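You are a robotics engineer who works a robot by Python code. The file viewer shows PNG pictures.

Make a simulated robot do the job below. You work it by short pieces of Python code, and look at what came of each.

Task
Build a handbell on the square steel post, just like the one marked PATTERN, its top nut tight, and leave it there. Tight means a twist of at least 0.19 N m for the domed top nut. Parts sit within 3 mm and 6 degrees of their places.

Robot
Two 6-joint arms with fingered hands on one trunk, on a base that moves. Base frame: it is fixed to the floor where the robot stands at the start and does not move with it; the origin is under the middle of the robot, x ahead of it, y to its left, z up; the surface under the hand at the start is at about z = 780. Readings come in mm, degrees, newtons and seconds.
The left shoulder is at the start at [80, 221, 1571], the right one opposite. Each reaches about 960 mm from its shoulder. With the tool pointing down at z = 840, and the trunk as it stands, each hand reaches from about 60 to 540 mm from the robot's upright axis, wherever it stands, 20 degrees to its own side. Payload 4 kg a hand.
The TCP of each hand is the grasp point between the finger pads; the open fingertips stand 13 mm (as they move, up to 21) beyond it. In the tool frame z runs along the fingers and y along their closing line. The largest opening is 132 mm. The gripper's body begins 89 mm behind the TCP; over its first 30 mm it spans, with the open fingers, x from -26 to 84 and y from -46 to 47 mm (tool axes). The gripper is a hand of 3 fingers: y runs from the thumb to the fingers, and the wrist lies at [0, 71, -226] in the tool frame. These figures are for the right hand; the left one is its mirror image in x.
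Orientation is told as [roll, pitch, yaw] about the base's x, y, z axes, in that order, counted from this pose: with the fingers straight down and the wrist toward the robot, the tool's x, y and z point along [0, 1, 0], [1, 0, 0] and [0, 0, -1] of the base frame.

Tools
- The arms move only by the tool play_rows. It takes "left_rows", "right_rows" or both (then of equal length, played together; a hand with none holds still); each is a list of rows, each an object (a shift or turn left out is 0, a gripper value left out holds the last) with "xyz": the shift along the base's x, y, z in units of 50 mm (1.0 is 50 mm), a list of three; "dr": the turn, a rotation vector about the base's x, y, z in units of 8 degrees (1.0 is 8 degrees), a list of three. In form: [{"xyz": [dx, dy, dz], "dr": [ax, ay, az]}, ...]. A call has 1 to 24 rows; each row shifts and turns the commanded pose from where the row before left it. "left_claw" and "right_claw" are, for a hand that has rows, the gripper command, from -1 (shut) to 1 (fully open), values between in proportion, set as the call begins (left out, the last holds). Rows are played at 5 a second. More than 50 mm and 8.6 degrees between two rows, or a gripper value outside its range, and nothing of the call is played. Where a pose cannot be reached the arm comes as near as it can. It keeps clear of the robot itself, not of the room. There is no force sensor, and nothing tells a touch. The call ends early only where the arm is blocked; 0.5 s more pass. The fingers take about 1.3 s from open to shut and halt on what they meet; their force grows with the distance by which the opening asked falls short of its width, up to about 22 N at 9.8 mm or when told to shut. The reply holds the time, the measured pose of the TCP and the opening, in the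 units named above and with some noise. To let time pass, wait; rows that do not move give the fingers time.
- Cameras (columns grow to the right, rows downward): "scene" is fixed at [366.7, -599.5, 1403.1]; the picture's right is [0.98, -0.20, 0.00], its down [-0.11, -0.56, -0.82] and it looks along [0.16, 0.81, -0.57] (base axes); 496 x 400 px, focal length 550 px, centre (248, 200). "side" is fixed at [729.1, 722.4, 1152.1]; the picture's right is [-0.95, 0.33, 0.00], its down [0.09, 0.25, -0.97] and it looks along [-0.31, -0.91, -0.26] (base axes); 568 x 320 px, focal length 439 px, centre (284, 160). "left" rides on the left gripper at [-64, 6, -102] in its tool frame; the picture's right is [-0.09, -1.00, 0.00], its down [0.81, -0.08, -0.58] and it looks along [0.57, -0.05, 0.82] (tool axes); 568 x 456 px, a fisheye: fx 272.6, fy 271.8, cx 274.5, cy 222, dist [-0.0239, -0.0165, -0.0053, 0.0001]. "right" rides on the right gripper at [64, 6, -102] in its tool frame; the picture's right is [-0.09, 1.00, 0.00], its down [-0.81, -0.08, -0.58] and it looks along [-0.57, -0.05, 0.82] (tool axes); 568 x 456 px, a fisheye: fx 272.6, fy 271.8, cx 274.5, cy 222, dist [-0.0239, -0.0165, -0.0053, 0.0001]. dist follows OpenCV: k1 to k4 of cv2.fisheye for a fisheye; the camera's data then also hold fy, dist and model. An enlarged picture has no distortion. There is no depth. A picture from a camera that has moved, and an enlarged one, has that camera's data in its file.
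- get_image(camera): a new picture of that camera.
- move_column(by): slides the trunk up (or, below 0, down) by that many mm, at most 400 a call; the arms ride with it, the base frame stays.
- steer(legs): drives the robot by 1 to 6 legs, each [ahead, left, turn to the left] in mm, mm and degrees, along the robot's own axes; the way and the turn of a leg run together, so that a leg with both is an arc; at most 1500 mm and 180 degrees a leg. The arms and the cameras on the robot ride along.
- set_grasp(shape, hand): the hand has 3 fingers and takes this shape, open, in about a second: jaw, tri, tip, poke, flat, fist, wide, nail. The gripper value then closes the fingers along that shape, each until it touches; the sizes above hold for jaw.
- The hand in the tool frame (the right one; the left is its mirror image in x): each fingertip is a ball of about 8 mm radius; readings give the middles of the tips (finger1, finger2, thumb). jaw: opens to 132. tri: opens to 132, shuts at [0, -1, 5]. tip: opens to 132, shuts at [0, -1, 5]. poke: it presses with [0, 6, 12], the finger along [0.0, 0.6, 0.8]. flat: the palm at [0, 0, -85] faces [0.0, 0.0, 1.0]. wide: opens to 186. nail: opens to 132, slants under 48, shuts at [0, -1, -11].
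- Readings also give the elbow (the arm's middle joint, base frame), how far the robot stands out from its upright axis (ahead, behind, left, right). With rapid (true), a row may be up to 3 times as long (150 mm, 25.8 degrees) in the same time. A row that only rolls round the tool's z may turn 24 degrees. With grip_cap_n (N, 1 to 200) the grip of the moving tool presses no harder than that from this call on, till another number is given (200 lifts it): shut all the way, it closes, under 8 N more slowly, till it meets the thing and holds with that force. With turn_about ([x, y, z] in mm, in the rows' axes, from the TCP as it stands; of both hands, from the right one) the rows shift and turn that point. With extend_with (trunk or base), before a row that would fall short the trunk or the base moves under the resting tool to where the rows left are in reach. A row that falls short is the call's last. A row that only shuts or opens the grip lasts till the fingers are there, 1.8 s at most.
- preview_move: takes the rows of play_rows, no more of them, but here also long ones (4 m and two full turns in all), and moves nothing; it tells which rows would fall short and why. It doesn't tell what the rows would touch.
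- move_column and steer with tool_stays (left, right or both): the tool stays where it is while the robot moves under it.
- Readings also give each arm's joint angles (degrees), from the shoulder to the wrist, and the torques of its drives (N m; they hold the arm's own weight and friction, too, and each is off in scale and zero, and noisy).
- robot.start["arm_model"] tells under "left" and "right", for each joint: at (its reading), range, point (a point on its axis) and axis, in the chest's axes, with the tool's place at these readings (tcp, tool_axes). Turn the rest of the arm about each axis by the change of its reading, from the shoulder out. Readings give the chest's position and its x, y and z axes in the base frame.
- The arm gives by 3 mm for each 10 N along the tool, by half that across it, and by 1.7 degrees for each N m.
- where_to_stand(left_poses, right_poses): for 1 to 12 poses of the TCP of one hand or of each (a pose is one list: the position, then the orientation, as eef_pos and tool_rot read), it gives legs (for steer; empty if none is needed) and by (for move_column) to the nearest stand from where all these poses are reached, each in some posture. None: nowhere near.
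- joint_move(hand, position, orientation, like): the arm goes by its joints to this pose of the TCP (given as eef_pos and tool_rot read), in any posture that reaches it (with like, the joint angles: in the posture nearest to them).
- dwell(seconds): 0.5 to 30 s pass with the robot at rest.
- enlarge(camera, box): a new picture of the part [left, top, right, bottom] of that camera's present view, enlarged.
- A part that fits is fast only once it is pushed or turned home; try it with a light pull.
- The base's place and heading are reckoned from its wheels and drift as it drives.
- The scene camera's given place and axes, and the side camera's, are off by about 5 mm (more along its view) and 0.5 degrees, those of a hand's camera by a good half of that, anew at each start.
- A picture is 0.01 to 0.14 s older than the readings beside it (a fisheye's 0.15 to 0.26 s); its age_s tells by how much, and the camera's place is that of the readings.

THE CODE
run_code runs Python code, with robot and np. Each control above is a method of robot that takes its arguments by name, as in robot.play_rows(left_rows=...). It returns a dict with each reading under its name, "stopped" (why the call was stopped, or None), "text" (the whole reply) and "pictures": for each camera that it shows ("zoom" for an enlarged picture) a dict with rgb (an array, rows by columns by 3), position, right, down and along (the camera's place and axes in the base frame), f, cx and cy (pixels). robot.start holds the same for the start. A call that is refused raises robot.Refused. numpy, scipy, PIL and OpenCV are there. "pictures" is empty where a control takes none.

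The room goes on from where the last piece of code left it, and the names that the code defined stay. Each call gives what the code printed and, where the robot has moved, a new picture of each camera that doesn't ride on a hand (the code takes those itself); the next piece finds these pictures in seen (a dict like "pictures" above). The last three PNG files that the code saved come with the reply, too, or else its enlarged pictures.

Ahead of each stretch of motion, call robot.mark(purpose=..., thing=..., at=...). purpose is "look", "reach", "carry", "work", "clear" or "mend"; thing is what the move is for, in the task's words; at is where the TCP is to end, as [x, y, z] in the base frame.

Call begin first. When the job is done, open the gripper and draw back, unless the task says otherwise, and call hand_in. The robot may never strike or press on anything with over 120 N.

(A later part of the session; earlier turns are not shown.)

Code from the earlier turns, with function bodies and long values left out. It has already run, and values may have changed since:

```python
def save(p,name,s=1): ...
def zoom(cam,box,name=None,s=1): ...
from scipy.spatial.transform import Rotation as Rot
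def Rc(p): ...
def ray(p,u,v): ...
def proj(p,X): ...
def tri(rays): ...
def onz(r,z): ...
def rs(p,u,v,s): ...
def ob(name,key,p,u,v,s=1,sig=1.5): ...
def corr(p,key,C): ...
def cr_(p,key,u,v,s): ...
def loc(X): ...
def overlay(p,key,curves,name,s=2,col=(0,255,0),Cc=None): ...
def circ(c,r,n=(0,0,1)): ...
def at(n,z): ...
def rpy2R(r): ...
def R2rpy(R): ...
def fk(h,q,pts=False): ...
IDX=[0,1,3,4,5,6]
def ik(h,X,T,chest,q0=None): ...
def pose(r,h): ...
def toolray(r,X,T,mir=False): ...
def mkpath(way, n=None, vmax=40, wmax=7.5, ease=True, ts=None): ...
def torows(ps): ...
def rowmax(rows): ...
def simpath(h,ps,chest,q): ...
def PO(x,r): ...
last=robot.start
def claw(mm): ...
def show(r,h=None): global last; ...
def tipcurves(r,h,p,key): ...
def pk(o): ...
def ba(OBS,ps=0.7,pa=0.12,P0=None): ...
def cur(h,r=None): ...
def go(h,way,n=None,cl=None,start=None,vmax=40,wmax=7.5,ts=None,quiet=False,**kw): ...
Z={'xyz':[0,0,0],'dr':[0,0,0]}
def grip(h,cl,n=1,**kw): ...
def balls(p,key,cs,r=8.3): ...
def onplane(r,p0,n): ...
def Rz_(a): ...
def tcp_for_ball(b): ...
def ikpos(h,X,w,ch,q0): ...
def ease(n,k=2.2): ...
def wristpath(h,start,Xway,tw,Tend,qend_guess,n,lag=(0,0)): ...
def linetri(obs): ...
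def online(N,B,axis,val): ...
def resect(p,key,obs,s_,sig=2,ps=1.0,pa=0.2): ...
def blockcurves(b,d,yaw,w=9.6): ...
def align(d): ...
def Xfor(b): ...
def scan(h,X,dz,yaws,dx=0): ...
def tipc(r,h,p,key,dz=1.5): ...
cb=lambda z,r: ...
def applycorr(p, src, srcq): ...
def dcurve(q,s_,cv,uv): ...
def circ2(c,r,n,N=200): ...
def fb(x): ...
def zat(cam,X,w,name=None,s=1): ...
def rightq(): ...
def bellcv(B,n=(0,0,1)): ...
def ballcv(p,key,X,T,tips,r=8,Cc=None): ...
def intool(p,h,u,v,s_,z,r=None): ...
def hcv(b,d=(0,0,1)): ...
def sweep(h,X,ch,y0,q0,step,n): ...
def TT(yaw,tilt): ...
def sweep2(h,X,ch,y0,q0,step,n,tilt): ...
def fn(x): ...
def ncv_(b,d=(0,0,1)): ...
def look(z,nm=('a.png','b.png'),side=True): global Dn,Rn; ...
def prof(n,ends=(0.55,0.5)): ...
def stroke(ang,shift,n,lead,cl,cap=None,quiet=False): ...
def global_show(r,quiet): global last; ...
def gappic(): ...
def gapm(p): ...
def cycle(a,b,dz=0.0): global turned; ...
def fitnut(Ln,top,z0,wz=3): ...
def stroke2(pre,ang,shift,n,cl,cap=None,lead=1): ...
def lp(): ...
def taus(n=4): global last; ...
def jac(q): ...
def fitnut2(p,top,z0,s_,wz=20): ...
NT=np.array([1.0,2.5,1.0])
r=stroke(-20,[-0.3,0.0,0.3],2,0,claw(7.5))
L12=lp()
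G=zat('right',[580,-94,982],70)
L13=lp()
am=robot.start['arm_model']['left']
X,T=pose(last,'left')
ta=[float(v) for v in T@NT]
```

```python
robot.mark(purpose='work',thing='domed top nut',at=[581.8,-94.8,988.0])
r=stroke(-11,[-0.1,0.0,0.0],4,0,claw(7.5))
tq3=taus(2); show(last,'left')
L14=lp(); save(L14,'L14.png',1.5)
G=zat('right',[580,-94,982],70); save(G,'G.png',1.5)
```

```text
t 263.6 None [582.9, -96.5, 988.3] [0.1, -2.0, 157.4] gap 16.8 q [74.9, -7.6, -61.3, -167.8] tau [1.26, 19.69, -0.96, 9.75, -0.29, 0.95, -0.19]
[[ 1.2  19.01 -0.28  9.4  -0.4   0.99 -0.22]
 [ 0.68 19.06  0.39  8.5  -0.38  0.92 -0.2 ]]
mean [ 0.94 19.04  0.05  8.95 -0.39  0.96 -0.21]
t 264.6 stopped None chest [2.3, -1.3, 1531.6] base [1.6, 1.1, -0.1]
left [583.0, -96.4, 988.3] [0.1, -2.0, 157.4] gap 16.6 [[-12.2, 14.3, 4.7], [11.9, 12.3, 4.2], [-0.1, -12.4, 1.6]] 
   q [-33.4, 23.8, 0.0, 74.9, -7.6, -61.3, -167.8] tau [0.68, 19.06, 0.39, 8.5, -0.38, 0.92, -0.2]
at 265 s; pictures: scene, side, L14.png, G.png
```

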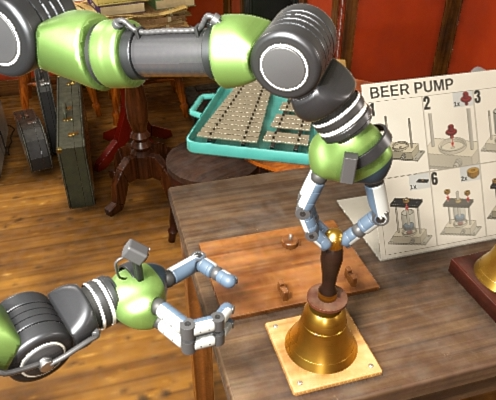

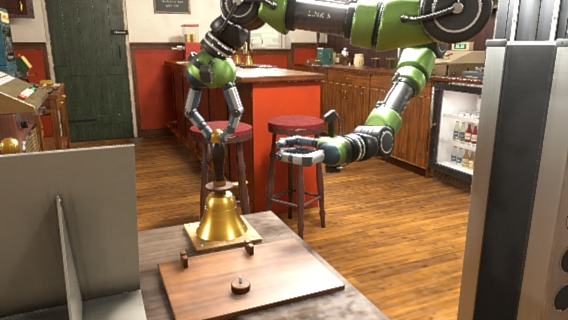

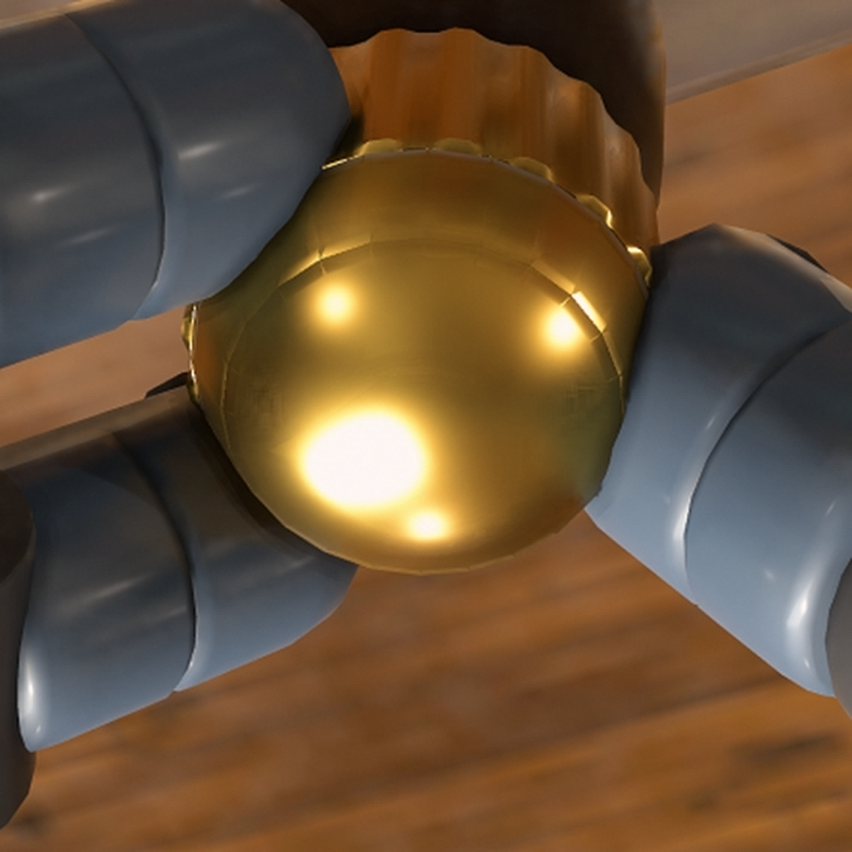

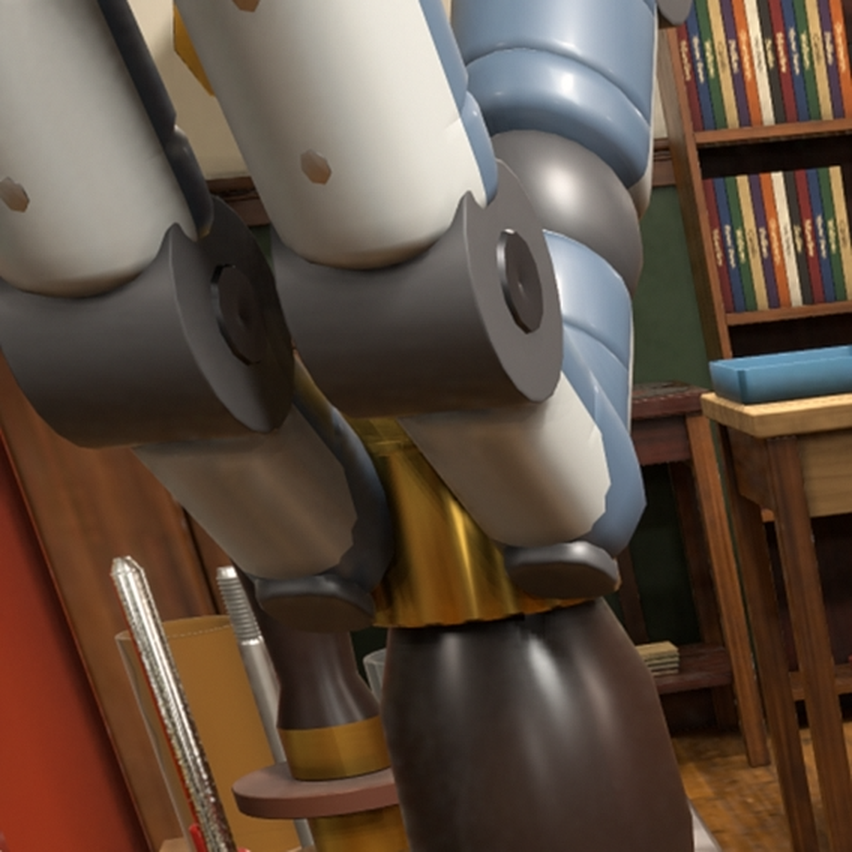

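```python
robot.mark(purpose='clear',thing='domed top nut',at=[582.5,-96,988.0])
r=grip('left',claw(36),1)
t0a=np.array(r['left_joint torques'])
tq0=taus(3); show(last,'left')
L15=lp(); save(L15,'L15.png',1.5)
G=zat('right',[580,-94,982],70); save(G,'G.png',1.5)
print(np.round(jac(last['left_joint angles']),3))
```

```text
t 266.7 stopped None chest [2.0, -1.1, 1531.6] base [1.6, 1.1, -0.1]
left [583.1, -96.6, 988.5] [-0.1, -1.9, 157.2] gap 34.9 [[-11.5, 25.3, 6.3], [12.7, 25.3, 5.7], [0.6, -25.8, 3.7]] 
   q [-33.4, 23.8, 0.0, 74.8, -7.5, -61.2, -168.1] tau [0.08, 17.7, -0.96, 7.05, -0.14, 0.54, 0.04]
[[-0.03 16.97 -0.78  7.74 -0.1   0.48  0.  ]
 [ 0.17 17.1  -0.37  7.62 -0.06  0.56 -0.02]
 [ 0.6  17.04 -0.75  7.67 -0.09  0.55 -0.07]]
mean [ 0.25 17.04 -0.63  7.68 -0.08  0.53 -0.03]
t 268.2 stopped None chest [2.0, -1.1, 1531.6] base [1.6, 1.1, -0.1]
left [583.1, -96.7, 988.6] [-0.1, -1.9, 157.2] gap 34.9 [[-11.5, 25.3, 6.3], [12.7, 25.3, 5.7], [0.6, -25.8, 3.7]] 
   q [-33.4, 23.8, 0.0, 74.8, -7.5, -61.2, -168.1] tau [0.6, 17.04, -0.75, 7.67, -0.09, 0.55, -0.07]
[[ 0.32  0.5   0.   -0.   -0.    1.  ]
 [ 0.45 -0.3   0.59 -0.55 -0.83 -0.  ]
 [ 0.18 -0.12  0.41 -0.55 -0.83 -0.  ]
 [-0.13 -0.2  -0.01 -0.82  0.54 -0.15]
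 [ 0.19 -0.13  0.06 -0.53 -0.84 -0.13]
 [-0.04 -0.08 -0.   -0.57  0.24  0.79]]
at 268 s; pictures: scene, side, L15.png, G.png
```

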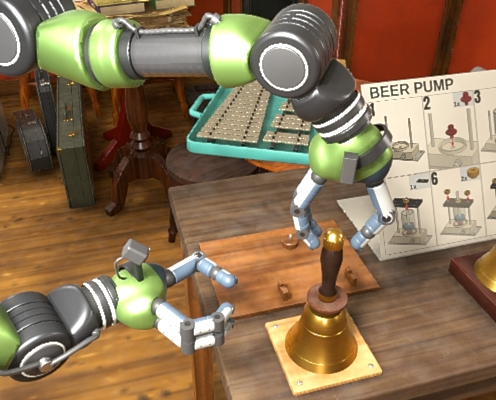

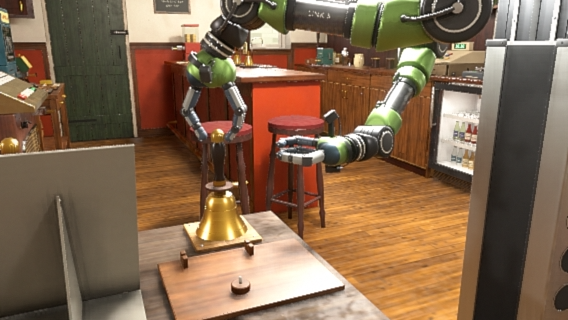

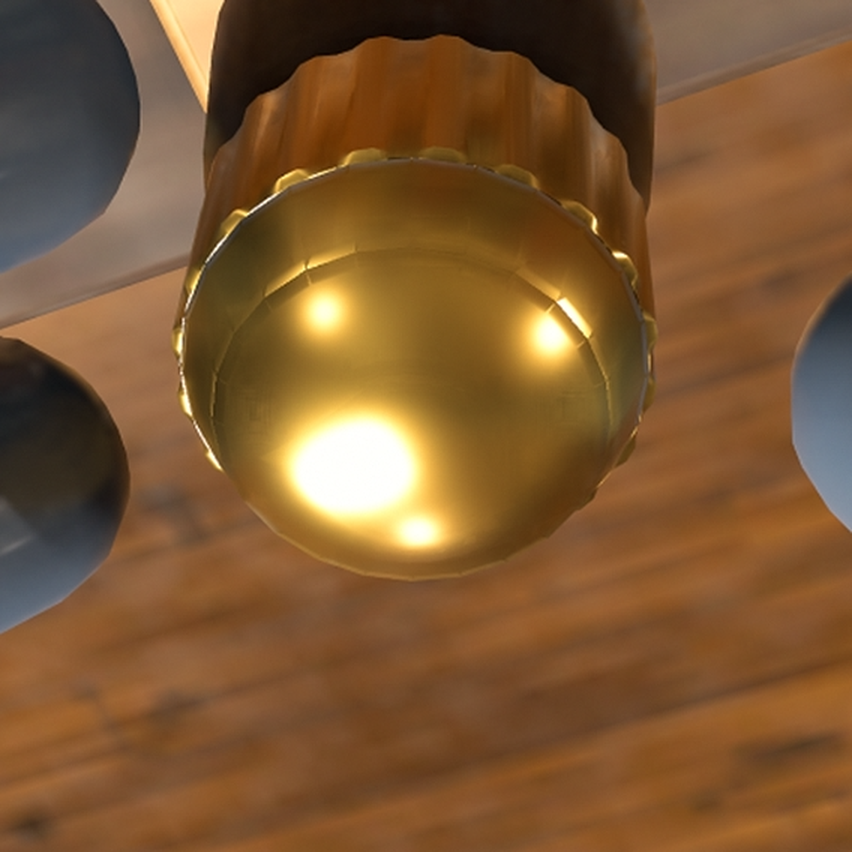

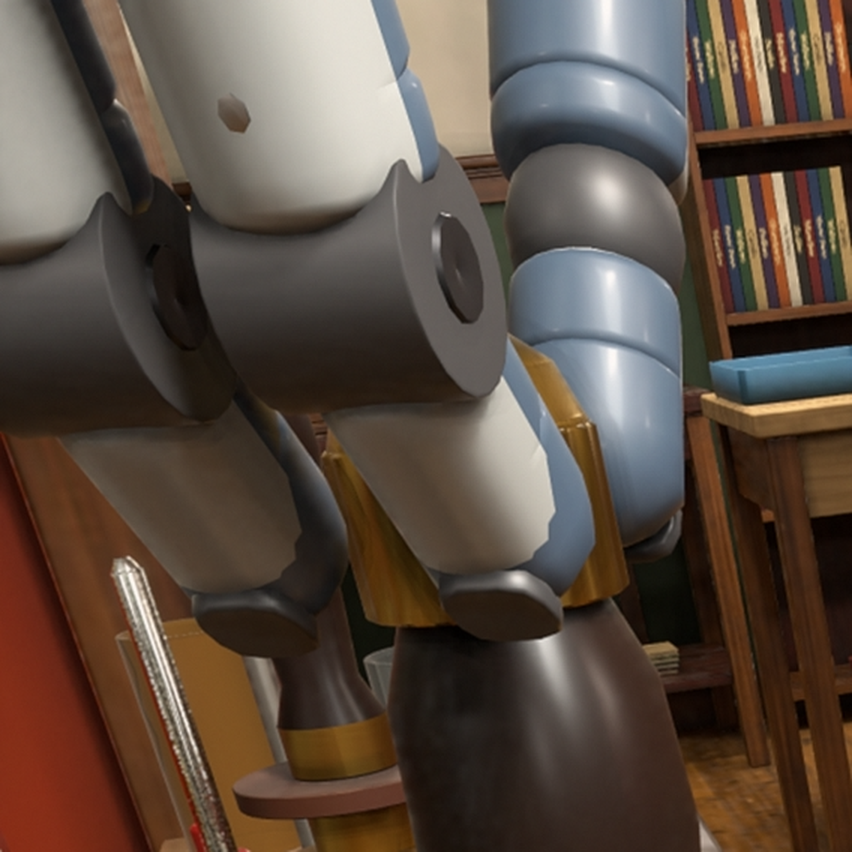

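```python
robot.mark(purpose='reach',thing='domed top nut',at=[582.0,-92.2,988.0])
r=stroke(58,[0.7,0.4,-0.4],5,0,claw(33))
show(r,'left'); tb=np.array(r['left_joint torques'])
L16=lp(); save(L16,'L16.png',1.5)
G=zat('right',[580,-94,982],70); save(G,'G.png',1.5)
```

```text
t 269.8 None [582.1, -92.9, 988.5] [0.1, -1.8, -145.0] gap 32.2 q [64.0, -36.5, -83.1, -106.2] tau [0.37, 19.17, -0.2, 7.04, -0.47, 0.12, 0.0]
t 269.8 stopped None chest [2.2, -1.4, 1531.6] base [1.6, 1.1, -0.1]
left [582.1, -92.9, 988.5] [0.1, -1.8, -145.0] gap 32.2 [[-11.9, 23.5, 5.1], [11.8, 23.2, 6.5], [0.6, -25.8, 3.7]] 
   q [-37.9, 30.5, 0.0, 64.0, -36.5, -83.1, -106.2] tau [0.37, 19.17, -0.2, 7.04, -0.47, 0.12, 0.0]
at 270 s; pictures: scene, side, L16.png, G.png
```

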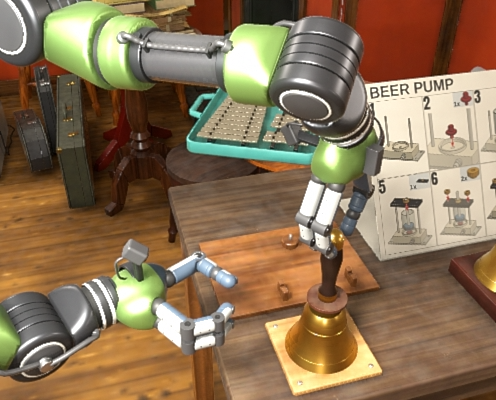

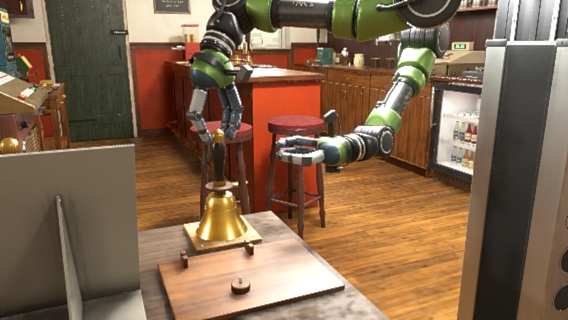

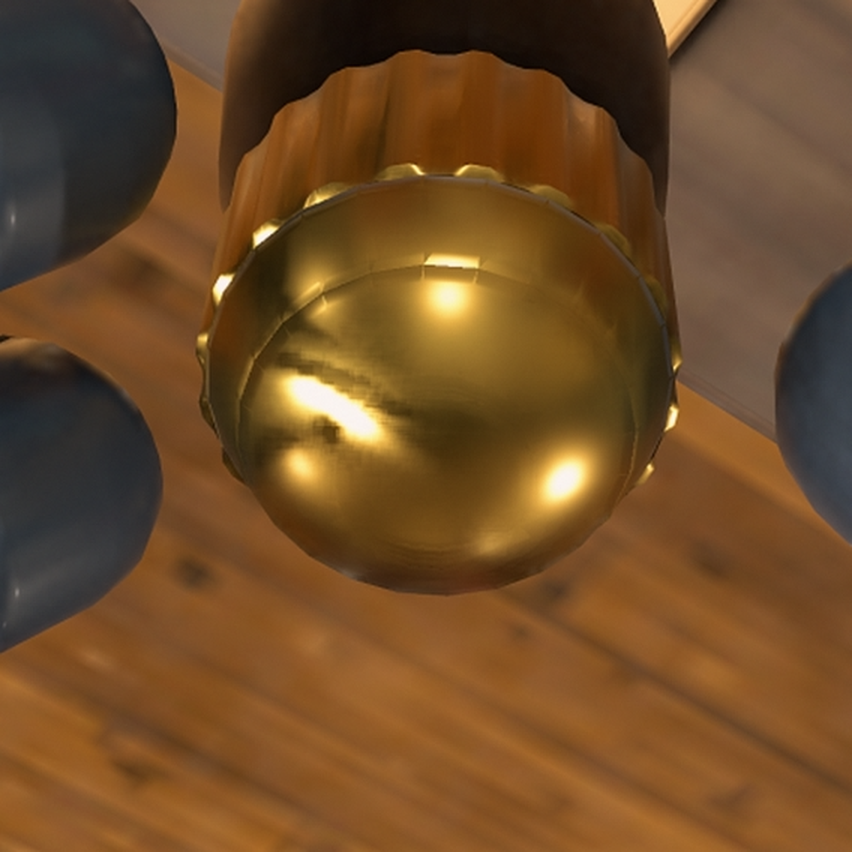

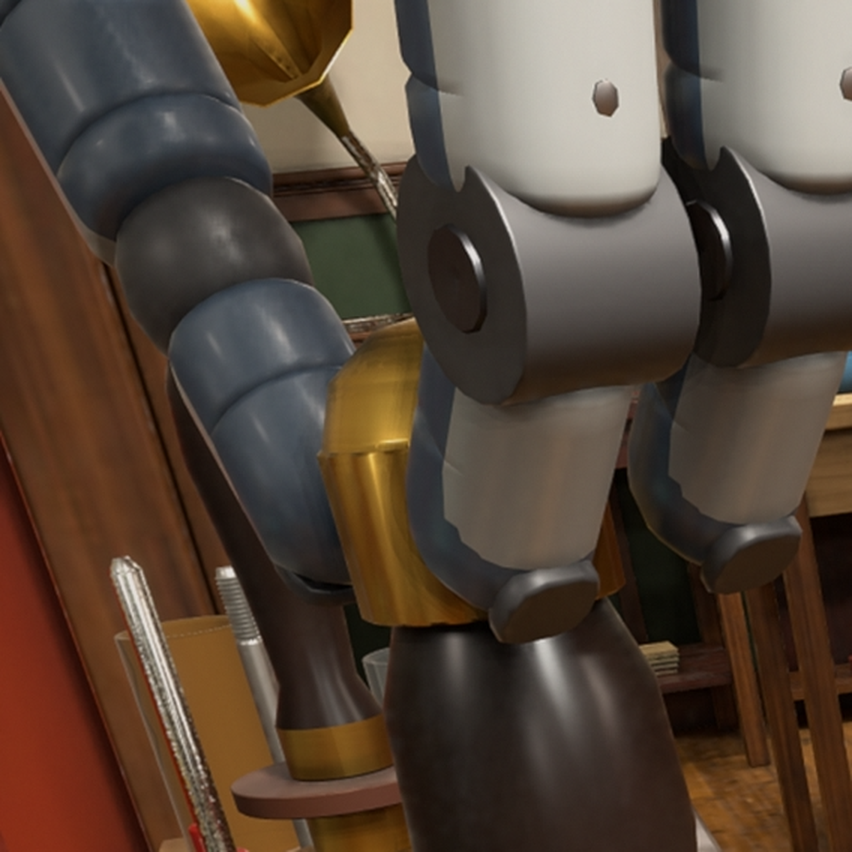

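```python
robot.mark(purpose='reach',thing='domed top nut',at=[581.4,-91.9,988.0])
r=robot.play_rows(left_rows=[{'xyz':[-0.6/50,0.95/50,-0.4/50]}]); show(r,'left'); tb2=np.array(r['left_joint torques'])
L17=lp(); save(L17,'L17.png',1.5)
robot.mark(purpose='work',thing='domed top nut',at=[581.4,-91.9,988.0])
r=grip('left',claw(7),1)
L18=lp(); save(L18,'L18.png',1.5)
G=zat('right',[580,-94,982],70); save(G,'G.png',1.5)
```

```text
t 270.3 stopped None chest [2.2, -1.5, 1531.6] base [1.6, 1.1, -0.1]
left [581.2, -91.9, 987.1] [0.0, -1.8, -145.0] gap 32.2 [[-11.9, 23.5, 5.1], [11.8, 23.2, 6.5], [0.6, -25.8, 3.7]] 
   q [-37.9, 30.4, 0.0, 64.1, -36.5, -83.0, -106.3] tau [0.83, 18.87, -0.46, 8.16, -0.49, 0.25, -0.05]
t 271.5 stopped None chest [1.7, -1.4, 1531.6] base [1.6, 1.1, -0.1]
left [580.3, -92.6, 986.5] [0.0, -2.0, -145.1] gap 17.7 [[-11.5, 13.5, 4.9], [11.7, 14.0, 4.0], [-0.4, -12.9, 1.4]] 
   q [-37.9, 30.4, 0.0, 64.1, -36.4, -83.1, -106.4] tau [1.12, 19.38, -0.02, 6.95, -0.52, 0.3, -0.12]
at 272 s; pictures: scene, side, L17.png, L18.png, G.png
```

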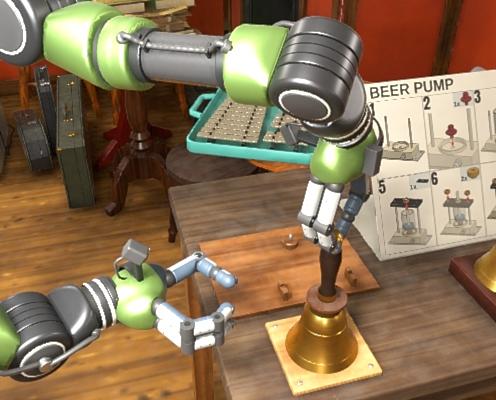

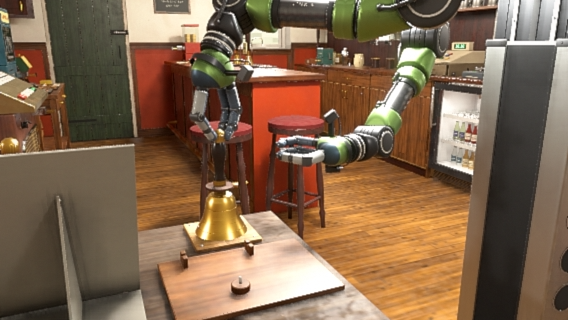

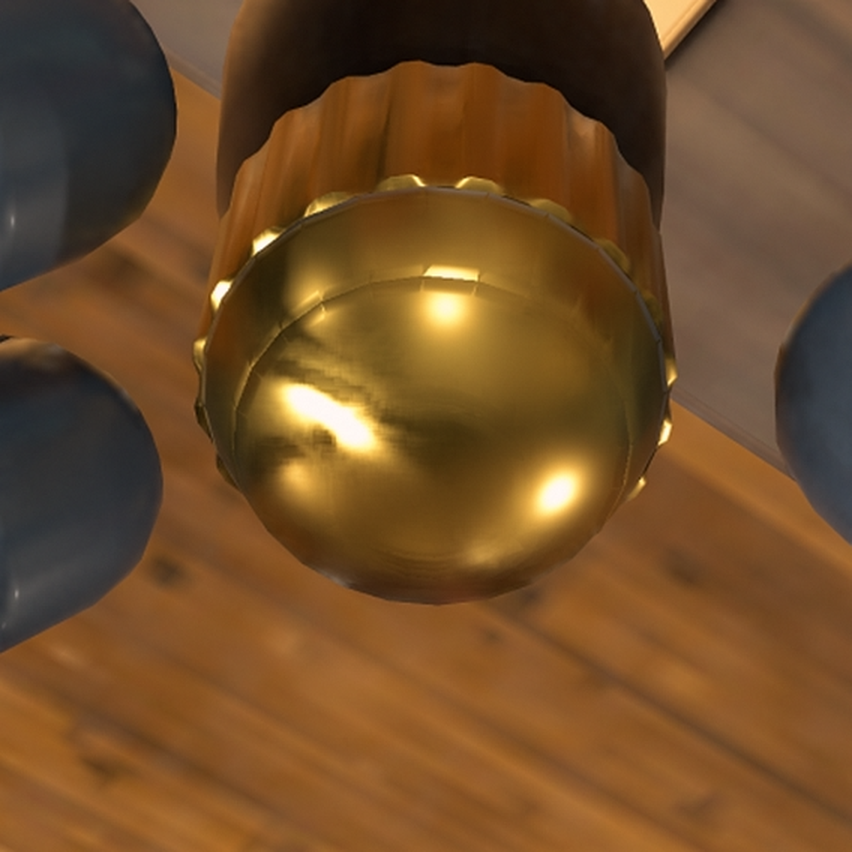

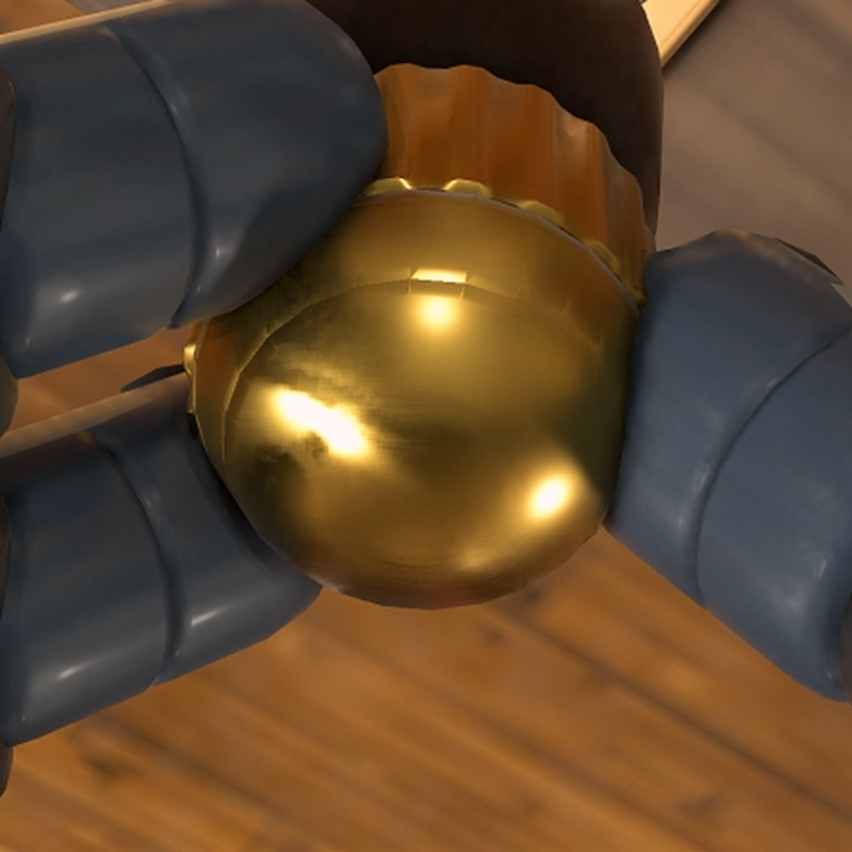

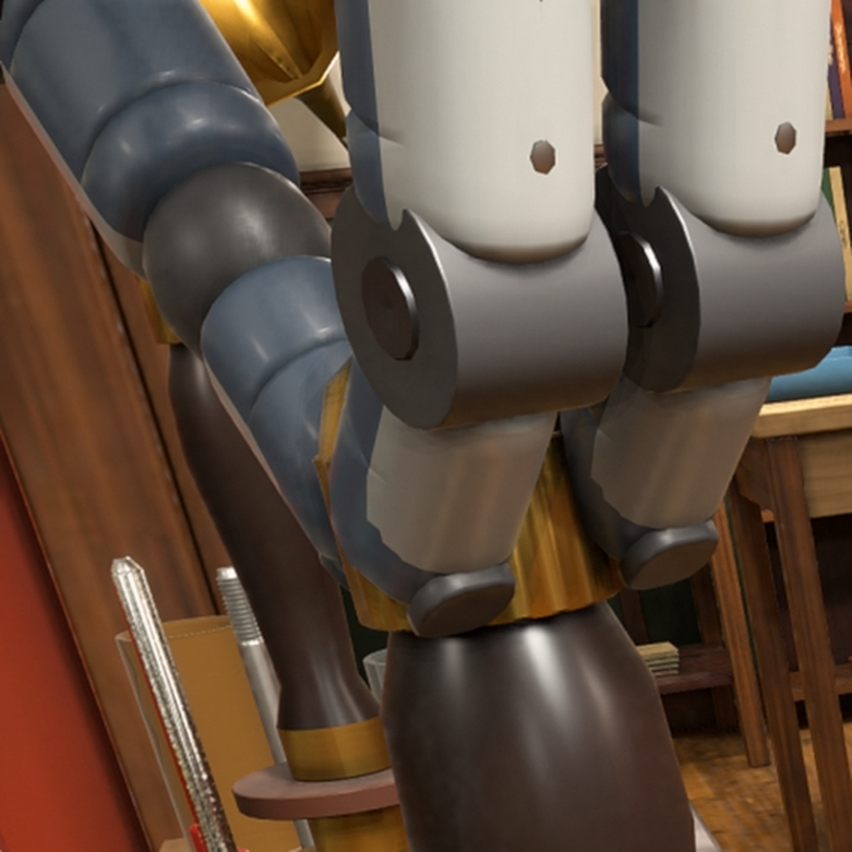

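```python
robot.mark(purpose='work',thing='domed top nut',at=[581.4,-92.8,987.8])
r=stroke(-22,[-0.3,-0.1,0.1],2,0,claw(7))
ta1=np.array(r['left_joint torques'])
ta1=(ta1+2*taus(2))/3; show(last,'left'); qa1=last['left_joint angles']; print(ta1.round(2))
L19=lp(); save(L19,'L19.png',1.5)
G=zat('right',[580,-94,982],70); save(G,'G.png',1.5)
```

```text
t 273.4 None [581.3, -92.8, 988.6] [0.0, -2.0, -166.7] gap 16.2 q [70.1, -29.7, -72.5, -127.1] tau [1.2, 17.61, -0.58, 7.56, -0.61, 0.56, -0.18]
[[ 0.83 18.07 -0.62  7.97 -0.64  0.4  -0.2 ]
 [ 0.72 18.14 -0.44  7.38 -0.69  0.44 -0.09]]
mean [ 0.77 18.1  -0.53  7.68 -0.66  0.42 -0.15]
t 274.4 stopped None chest [1.9, -1.4, 1531.6] base [1.6, 1.1, -0.1]
left [581.5, -92.8, 988.7] [0.1, -2.0, -166.7] gap 16.2 [[-12.2, 15.3, 5.2], [11.5, 11.8, 3.7], [-0.1, -12.8, 2.0]] 
   q [-36.7, 26.7, 0.0, 70.1, -29.6, -72.5, -127.1] tau [0.72, 18.14, -0.44, 7.38, -0.69, 0.44, -0.09]
[ 0.92 17.94 -0.55  7.64 -0.65  0.47 -0.16]
at 274 s; pictures: scene, side, L19.png, G.png
```

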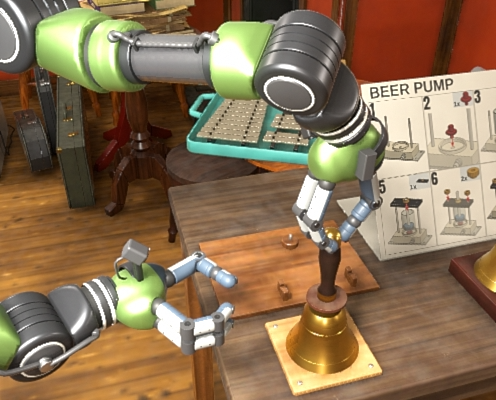

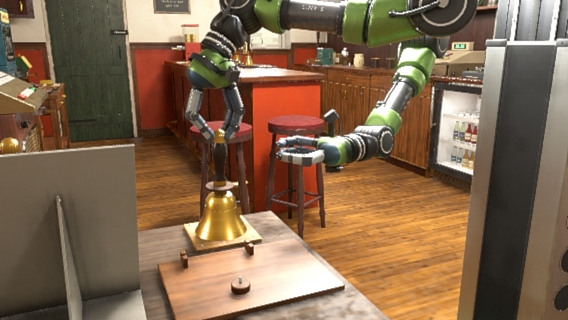

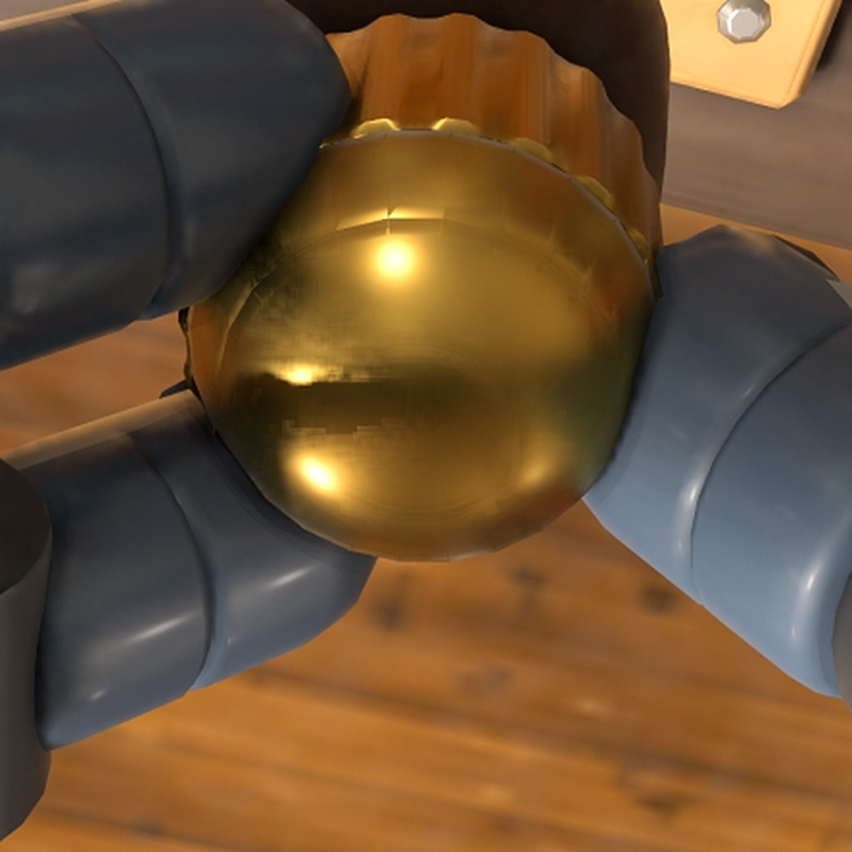

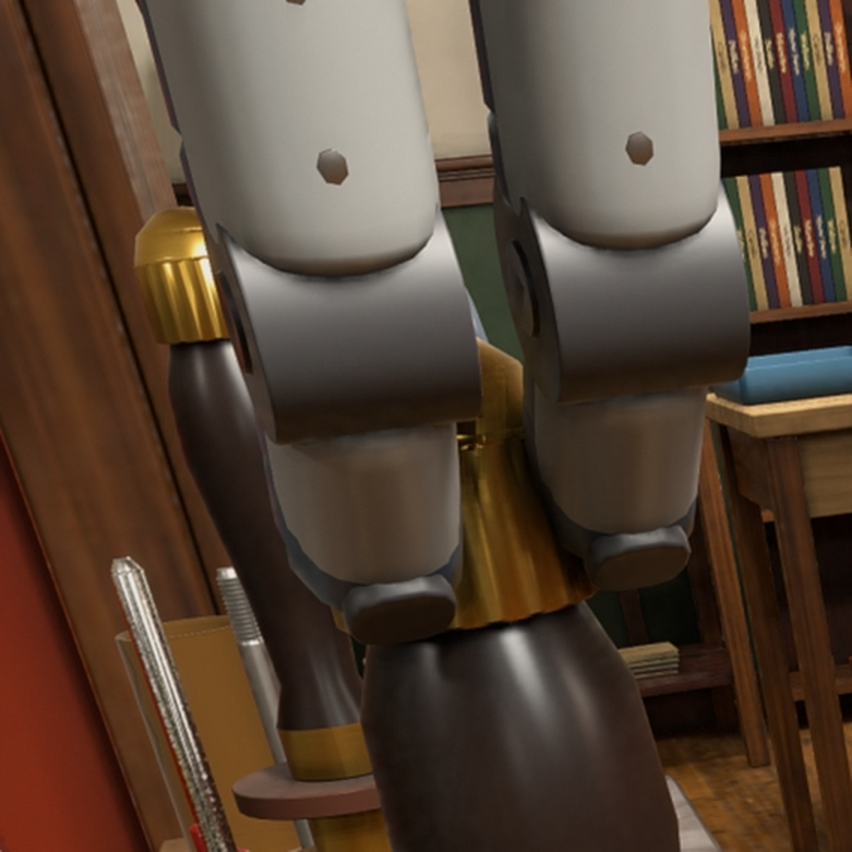

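```python
X,T=cur('left')
def Rz(a): return Rot.from_euler('z',a,degrees=True).as_matrix()
way=[(X+[0,0,45],T),(np.array([555,-55,1075.]),Rz(12)@T),(np.array([500,40,1095.]),Rz(40)@T)]
ps=mkpath([(X,T)]+way,vmax=32,wmax=7)
rows=[Z]*2+torows(ps)
print(len(rows)); print(np.round([p[0] for p in ps],0))
print(robot.preview_move(left_rows=rows)['text'][:300])
```

```text
13
[[ 581.  -92.  988.]
 [ 581.  -92.  997.]
 [ 581.  -92. 1018.]
 [ 580.  -91. 1041.]
 [ 569.  -76. 1061.]
 [ 555.  -56. 1075.]
 [ 545.  -38. 1081.]
 [ 534.  -20. 1087.]
 [ 523.   -1. 1091.]
 [ 511.   19. 1094.]
 [ 503.   34. 1095.]
 [ 500.   40. 1095.]]
every row is in reach
left fingertips at the last pose, as now bent (base frame): [[482.0, 35.0, 1090.0], [503.0, 23.0, 1091.0], [509.0, 50.0, 1093.0]]
at 274 s; pictures: scene, side
```

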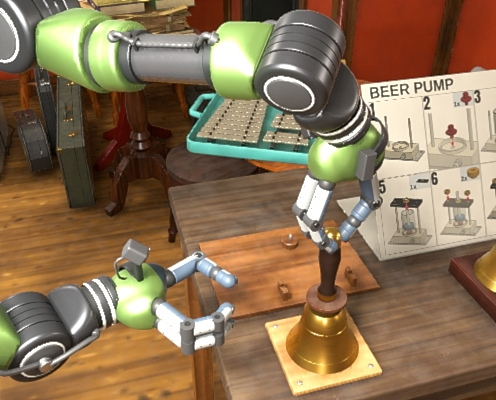

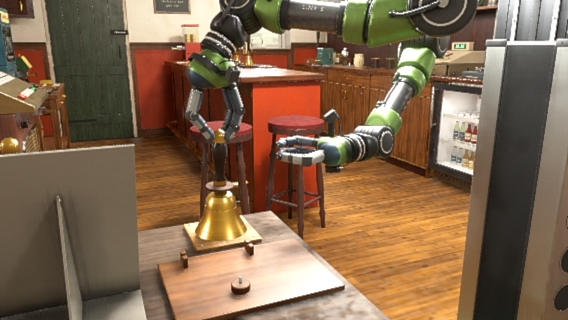

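```python
# unloaded readings (q, tau) -> baseline model for wrist joints: tau = J_rot . (gravity moment, fixed in the tool frame) + zero
U=[([-38.2,34.5,0,57.2,-38.3,-92,-89.9],[0.78,19.69,-0.75,6.51,-0.44,0.02,0.01]),
([-38.2,34.3,0,57.6,-38.3,-92.2,-90.1],[0.15,18.89,-0.42,7.1,-0.53,-0.05,-0.05]),
([-37.7,29.2,0,66.1,-35.3,-79.7,-112.4],[0.45,18.15,0.01,7.12,-0.52,0.21,-0.08]),
([-33.4,23.8,0,74.8,-7.5,-61.2,-168.1],[0.08,17.7,-0.96,7.05,-0.14,0.54,0.04]),
([-33.4,23.8,0,74.8,-7.5,-61.2,-168.1],[-0.03,16.97,-0.78,7.74,-0.1,0.48,0]),
([-33.4,23.8,0,74.8,-7.5,-61.2,-168.1],[0.17,17.1,-0.37,7.62,-0.06,0.56,-0.02]),
([-33.4,23.8,0,74.8,-7.5,-61.2,-168.1],[0.6,17.04,-0.75,7.67,-0.09,0.55,-0.07]),
([-37.9,30.5,0,64,-36.5,-83.1,-106.2],[0.37,19.17,-0.2,7.04,-0.47,0.12,0]),
([-37.9,30.4,0,64.1,-36.5,-83,-106.3],[0.83,18.87,-0.46,8.16,-0.49,0.25,-0.05])]
def feats(q):
    J=jac(q); X,T=fk('left',np.array(q,float)); return J[:,2],J[:,3:]@T[:,0],J[:,3:]@T[:,1]
A=[];b=[]
for q,t in U:
    f=feats(q)
    for k in (3,4,5):
        z=[0,0,0]; z[k-3]=1
        A.append([f[0][k],f[1][k],f[2][k]]+z); b.append(t[IDX[k]])
A=np.array(A);b=np.array(b); P=np.diag([1/20,1/2,1/2,1/.2,1/.2,1/.2])*0.04
co=np.linalg.lstsq(np.r_[A,P],np.r_[b,np.zeros(6)],rcond=None)[0]; print(co.round(2),'rms',np.std(A@co-b).round(3))
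def est(q,t,n,base3):
    f=feats(q); base=np.r_[base3,[f[0][k]*co[0]+f[1][k]*co[1]+f[2][k]*co[2]+co[k] for k in (3,4,5)]]
    d=np.array(t)[IDX]-base; J=jac(q)
    s=np.hypot(np.array([.35,.5,.4,.05,.05,.04])/np.sqrt(n),[.2,.4,.3,.04,.04,.02])
    Pm=np.diag([1/3,1/3,1/8,1/.06,1/.06,1/1.])
    H=np.r_[J/s[:,None],Pm]; x=np.linalg.lstsq(H,np.r_[d/s,np.zeros(6)],rcond=None)[0]
    print('base',base.round(2),'F',x[:3].round(1),'M',x[3:].round(2),'sd Mz',np.sqrt(np.linalg.inv(H.T@H)[5,5]).round(3))
est([-37.7,29.2,0,66,-35.3,-79.6,-112.3],[1.6,18.08,-0.95,7.39,-0.59,0.26,-0.09],1,[.4,18.4,7.3])
est([-36.4,26.1,0,71.1,-27.6,-70.2,-132.2],[-0.06,20.08,-0.15,8.27,-0.64,0.67,-0.14],1,[.35,17.8,7.4])
est([-34.7,24.2,0,74.1,-16.1,-63.4,-153.9],[0.21,19.02,0,9.04,-0.35,0.87,-0.25],3,[.3,17.3,7.5])
est([-33.4,23.8,0,74.9,-7.6,-61.3,-167.8],[1.05,19.25,0,9.2,-0.357,0.953,-0.203],3,[.25,17.2,7.5])
est(qa1,ta1,3,[.35,17.9,7.4])
```

```text
[ 8.62 -0.02 -0.03  0.04  0.02 -0.  ] rms 0.039
base [ 0.4  18.4   7.3  -0.47  0.21 -0.02] F [ 0.8  0.7 -0.8] M [-0.03  0.02 -0.06] sd Mz 0.054
base [ 0.35 17.8   7.4  -0.37  0.37 -0.03] F [0.7 0.  3. ] M [ 0.02 -0.01 -0.14] sd Mz 0.056
base [ 0.3  17.3   7.5  -0.21  0.49 -0.03] F [0.7 0.  2.9] M [ 0.   -0.01 -0.27] sd Mz 0.044
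base [ 0.25 17.2   7.5  -0.1   0.54 -0.03] F [1.4 0.5 3.1] M [-0.02  0.01 -0.12] sd Mz 0.045
base [ 0.35 17.9   7.4  -0.39  0.33 -0.02] F [1.  0.7 0. ] M [-0.   -0.   -0.12] sd Mz 0.041
at 274 s; pictures: none, as the robot has not moved
```

```python
robot.mark(purpose='clear',thing='domed top nut',at=[500,40,1095])
r=robot.play_rows(left_rows=rows,left_claw=claw(80)); show(r)
S=zat('side',[580,-94,890],300); save(S,'S.png',1.5)
Cn=zat('scene',[720,-70,890],480); save(Cn,'Cn.png',1.5)
G=zat('right',[580,-94,900],260); save(G,'G.png',1.5)
```

```text
t 278.5 stopped None chest [2.2, -0.5, 1530.2] base [1.6, 1.1, -0.1]
left [501.3, 40.4, 1095.1] [-0.1, -1.7, -127.0] gap 80.4 [[-11.1, 48.3, 5.8], [11.7, 47.8, 5.0], [0.4, -48.9, 4.3]] 
   q [-31.3, 15.0, 0.0, 106.1, -41.3, -110.7, -114.5] tau [-0.61, 14.24, -0.39, 6.51, -0.43, 0.24, 0.03]
right [454.4, -121.7, 933.1] [89.0, -0.5, -103.5] gap 44.3 [[12.1, 30.4, -10.8], [-11.8, 30.5, -10.7], [-0.6, -30.5, -12.2]] 
   q [-31.7, -20.6, 0.0, 75.3, 9.2, 34.6, 82.7] tau [-0.17, 1.69, 0.25, 5.35, -0.14, 1.16, -0.08]
at 278 s; pictures: scene, side, S.png, Cn.png, G.png
```

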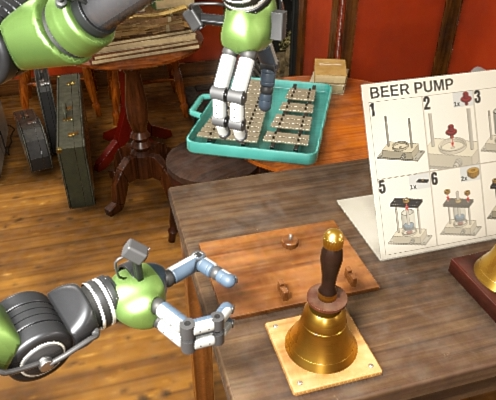

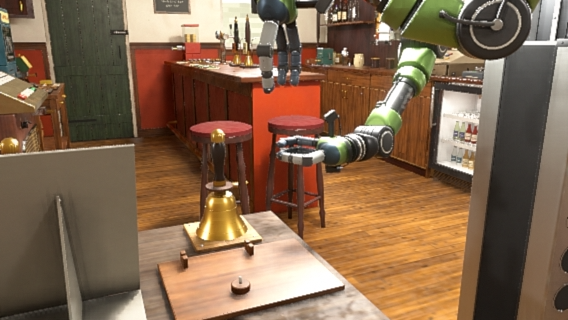

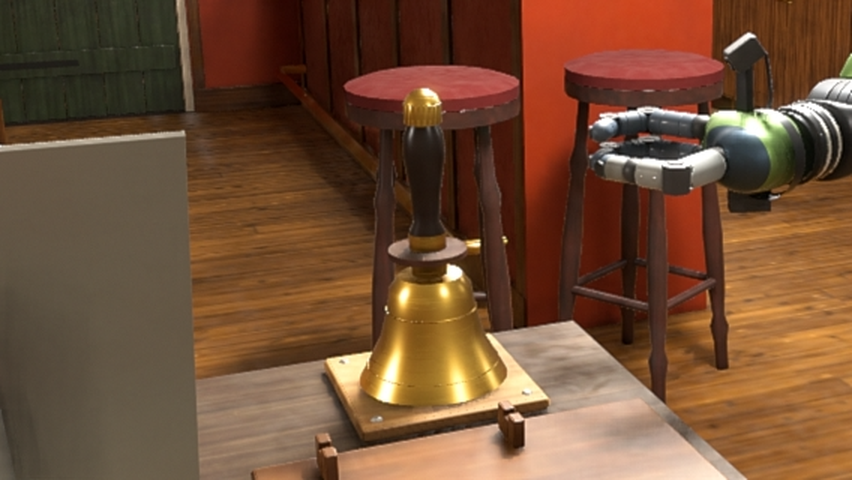

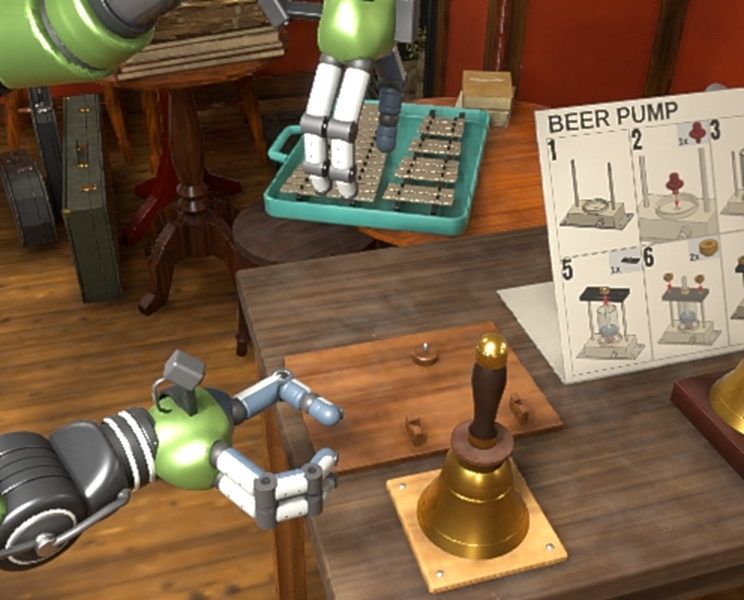

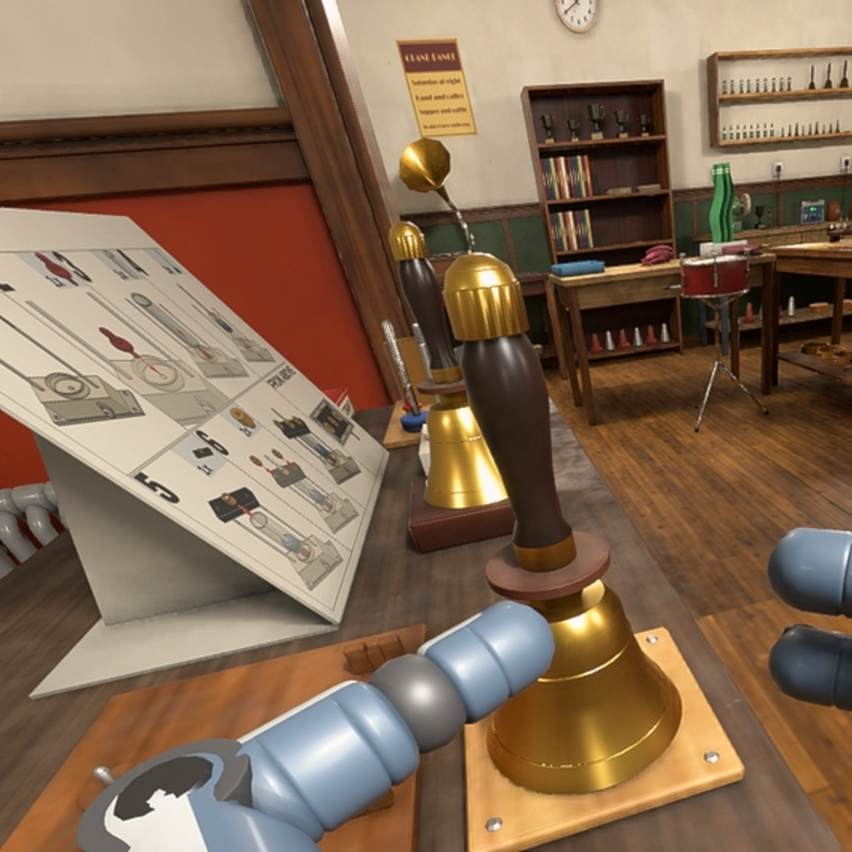

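```python
A1=zat('right',[580,-94,975],70); save(A1,'A1.png',1.4)
A2=zat('right',[580,-94,890],80); save(A2,'A2.png',1.4)
A3=zat('left',[700,-70,880],420); save(A3,'A3.png',1.5)
```

```text
at 278 s; pictures: A1.png, A2.png, A3.png
```

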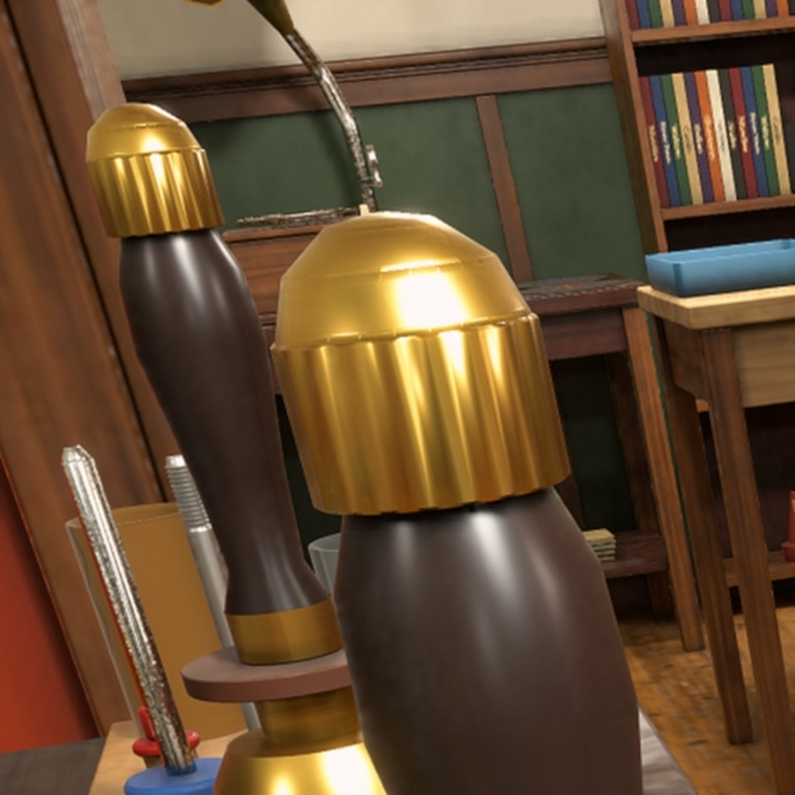

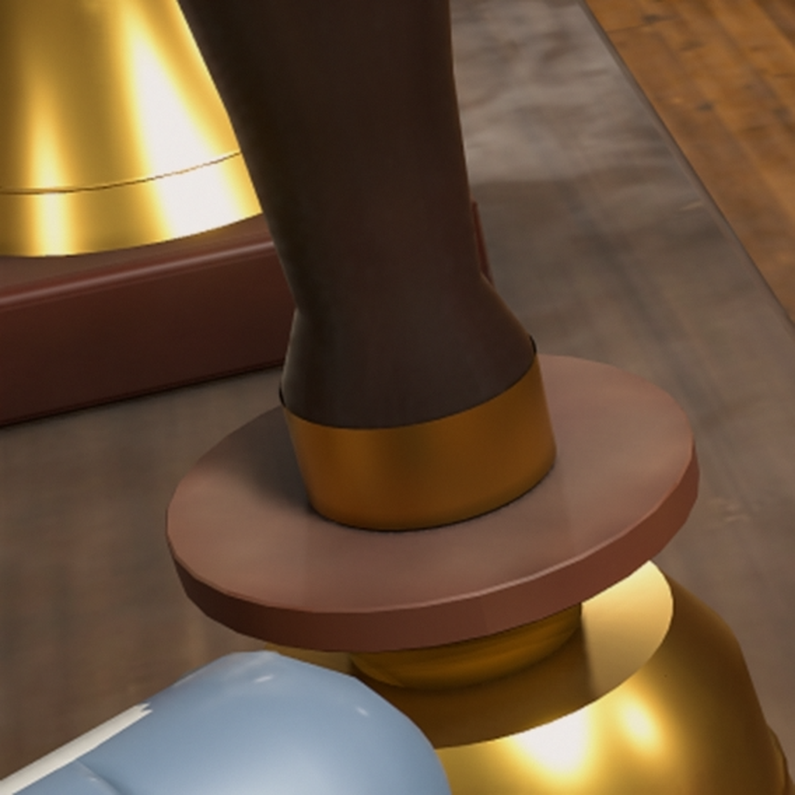

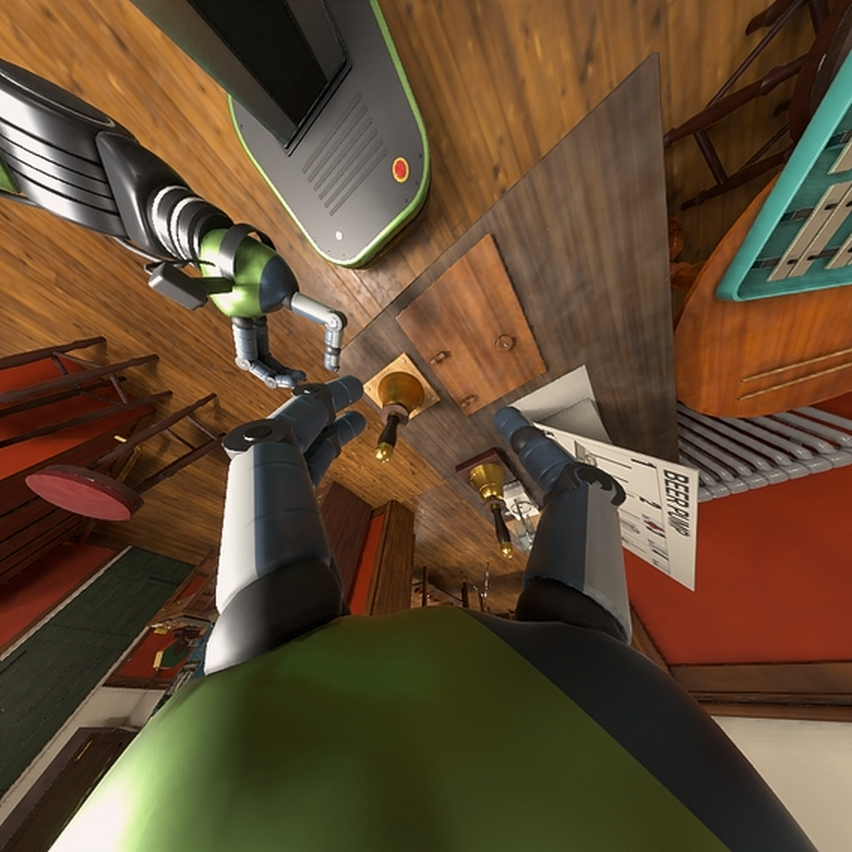

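Request:
hand_in()

```text
Handed in.
```

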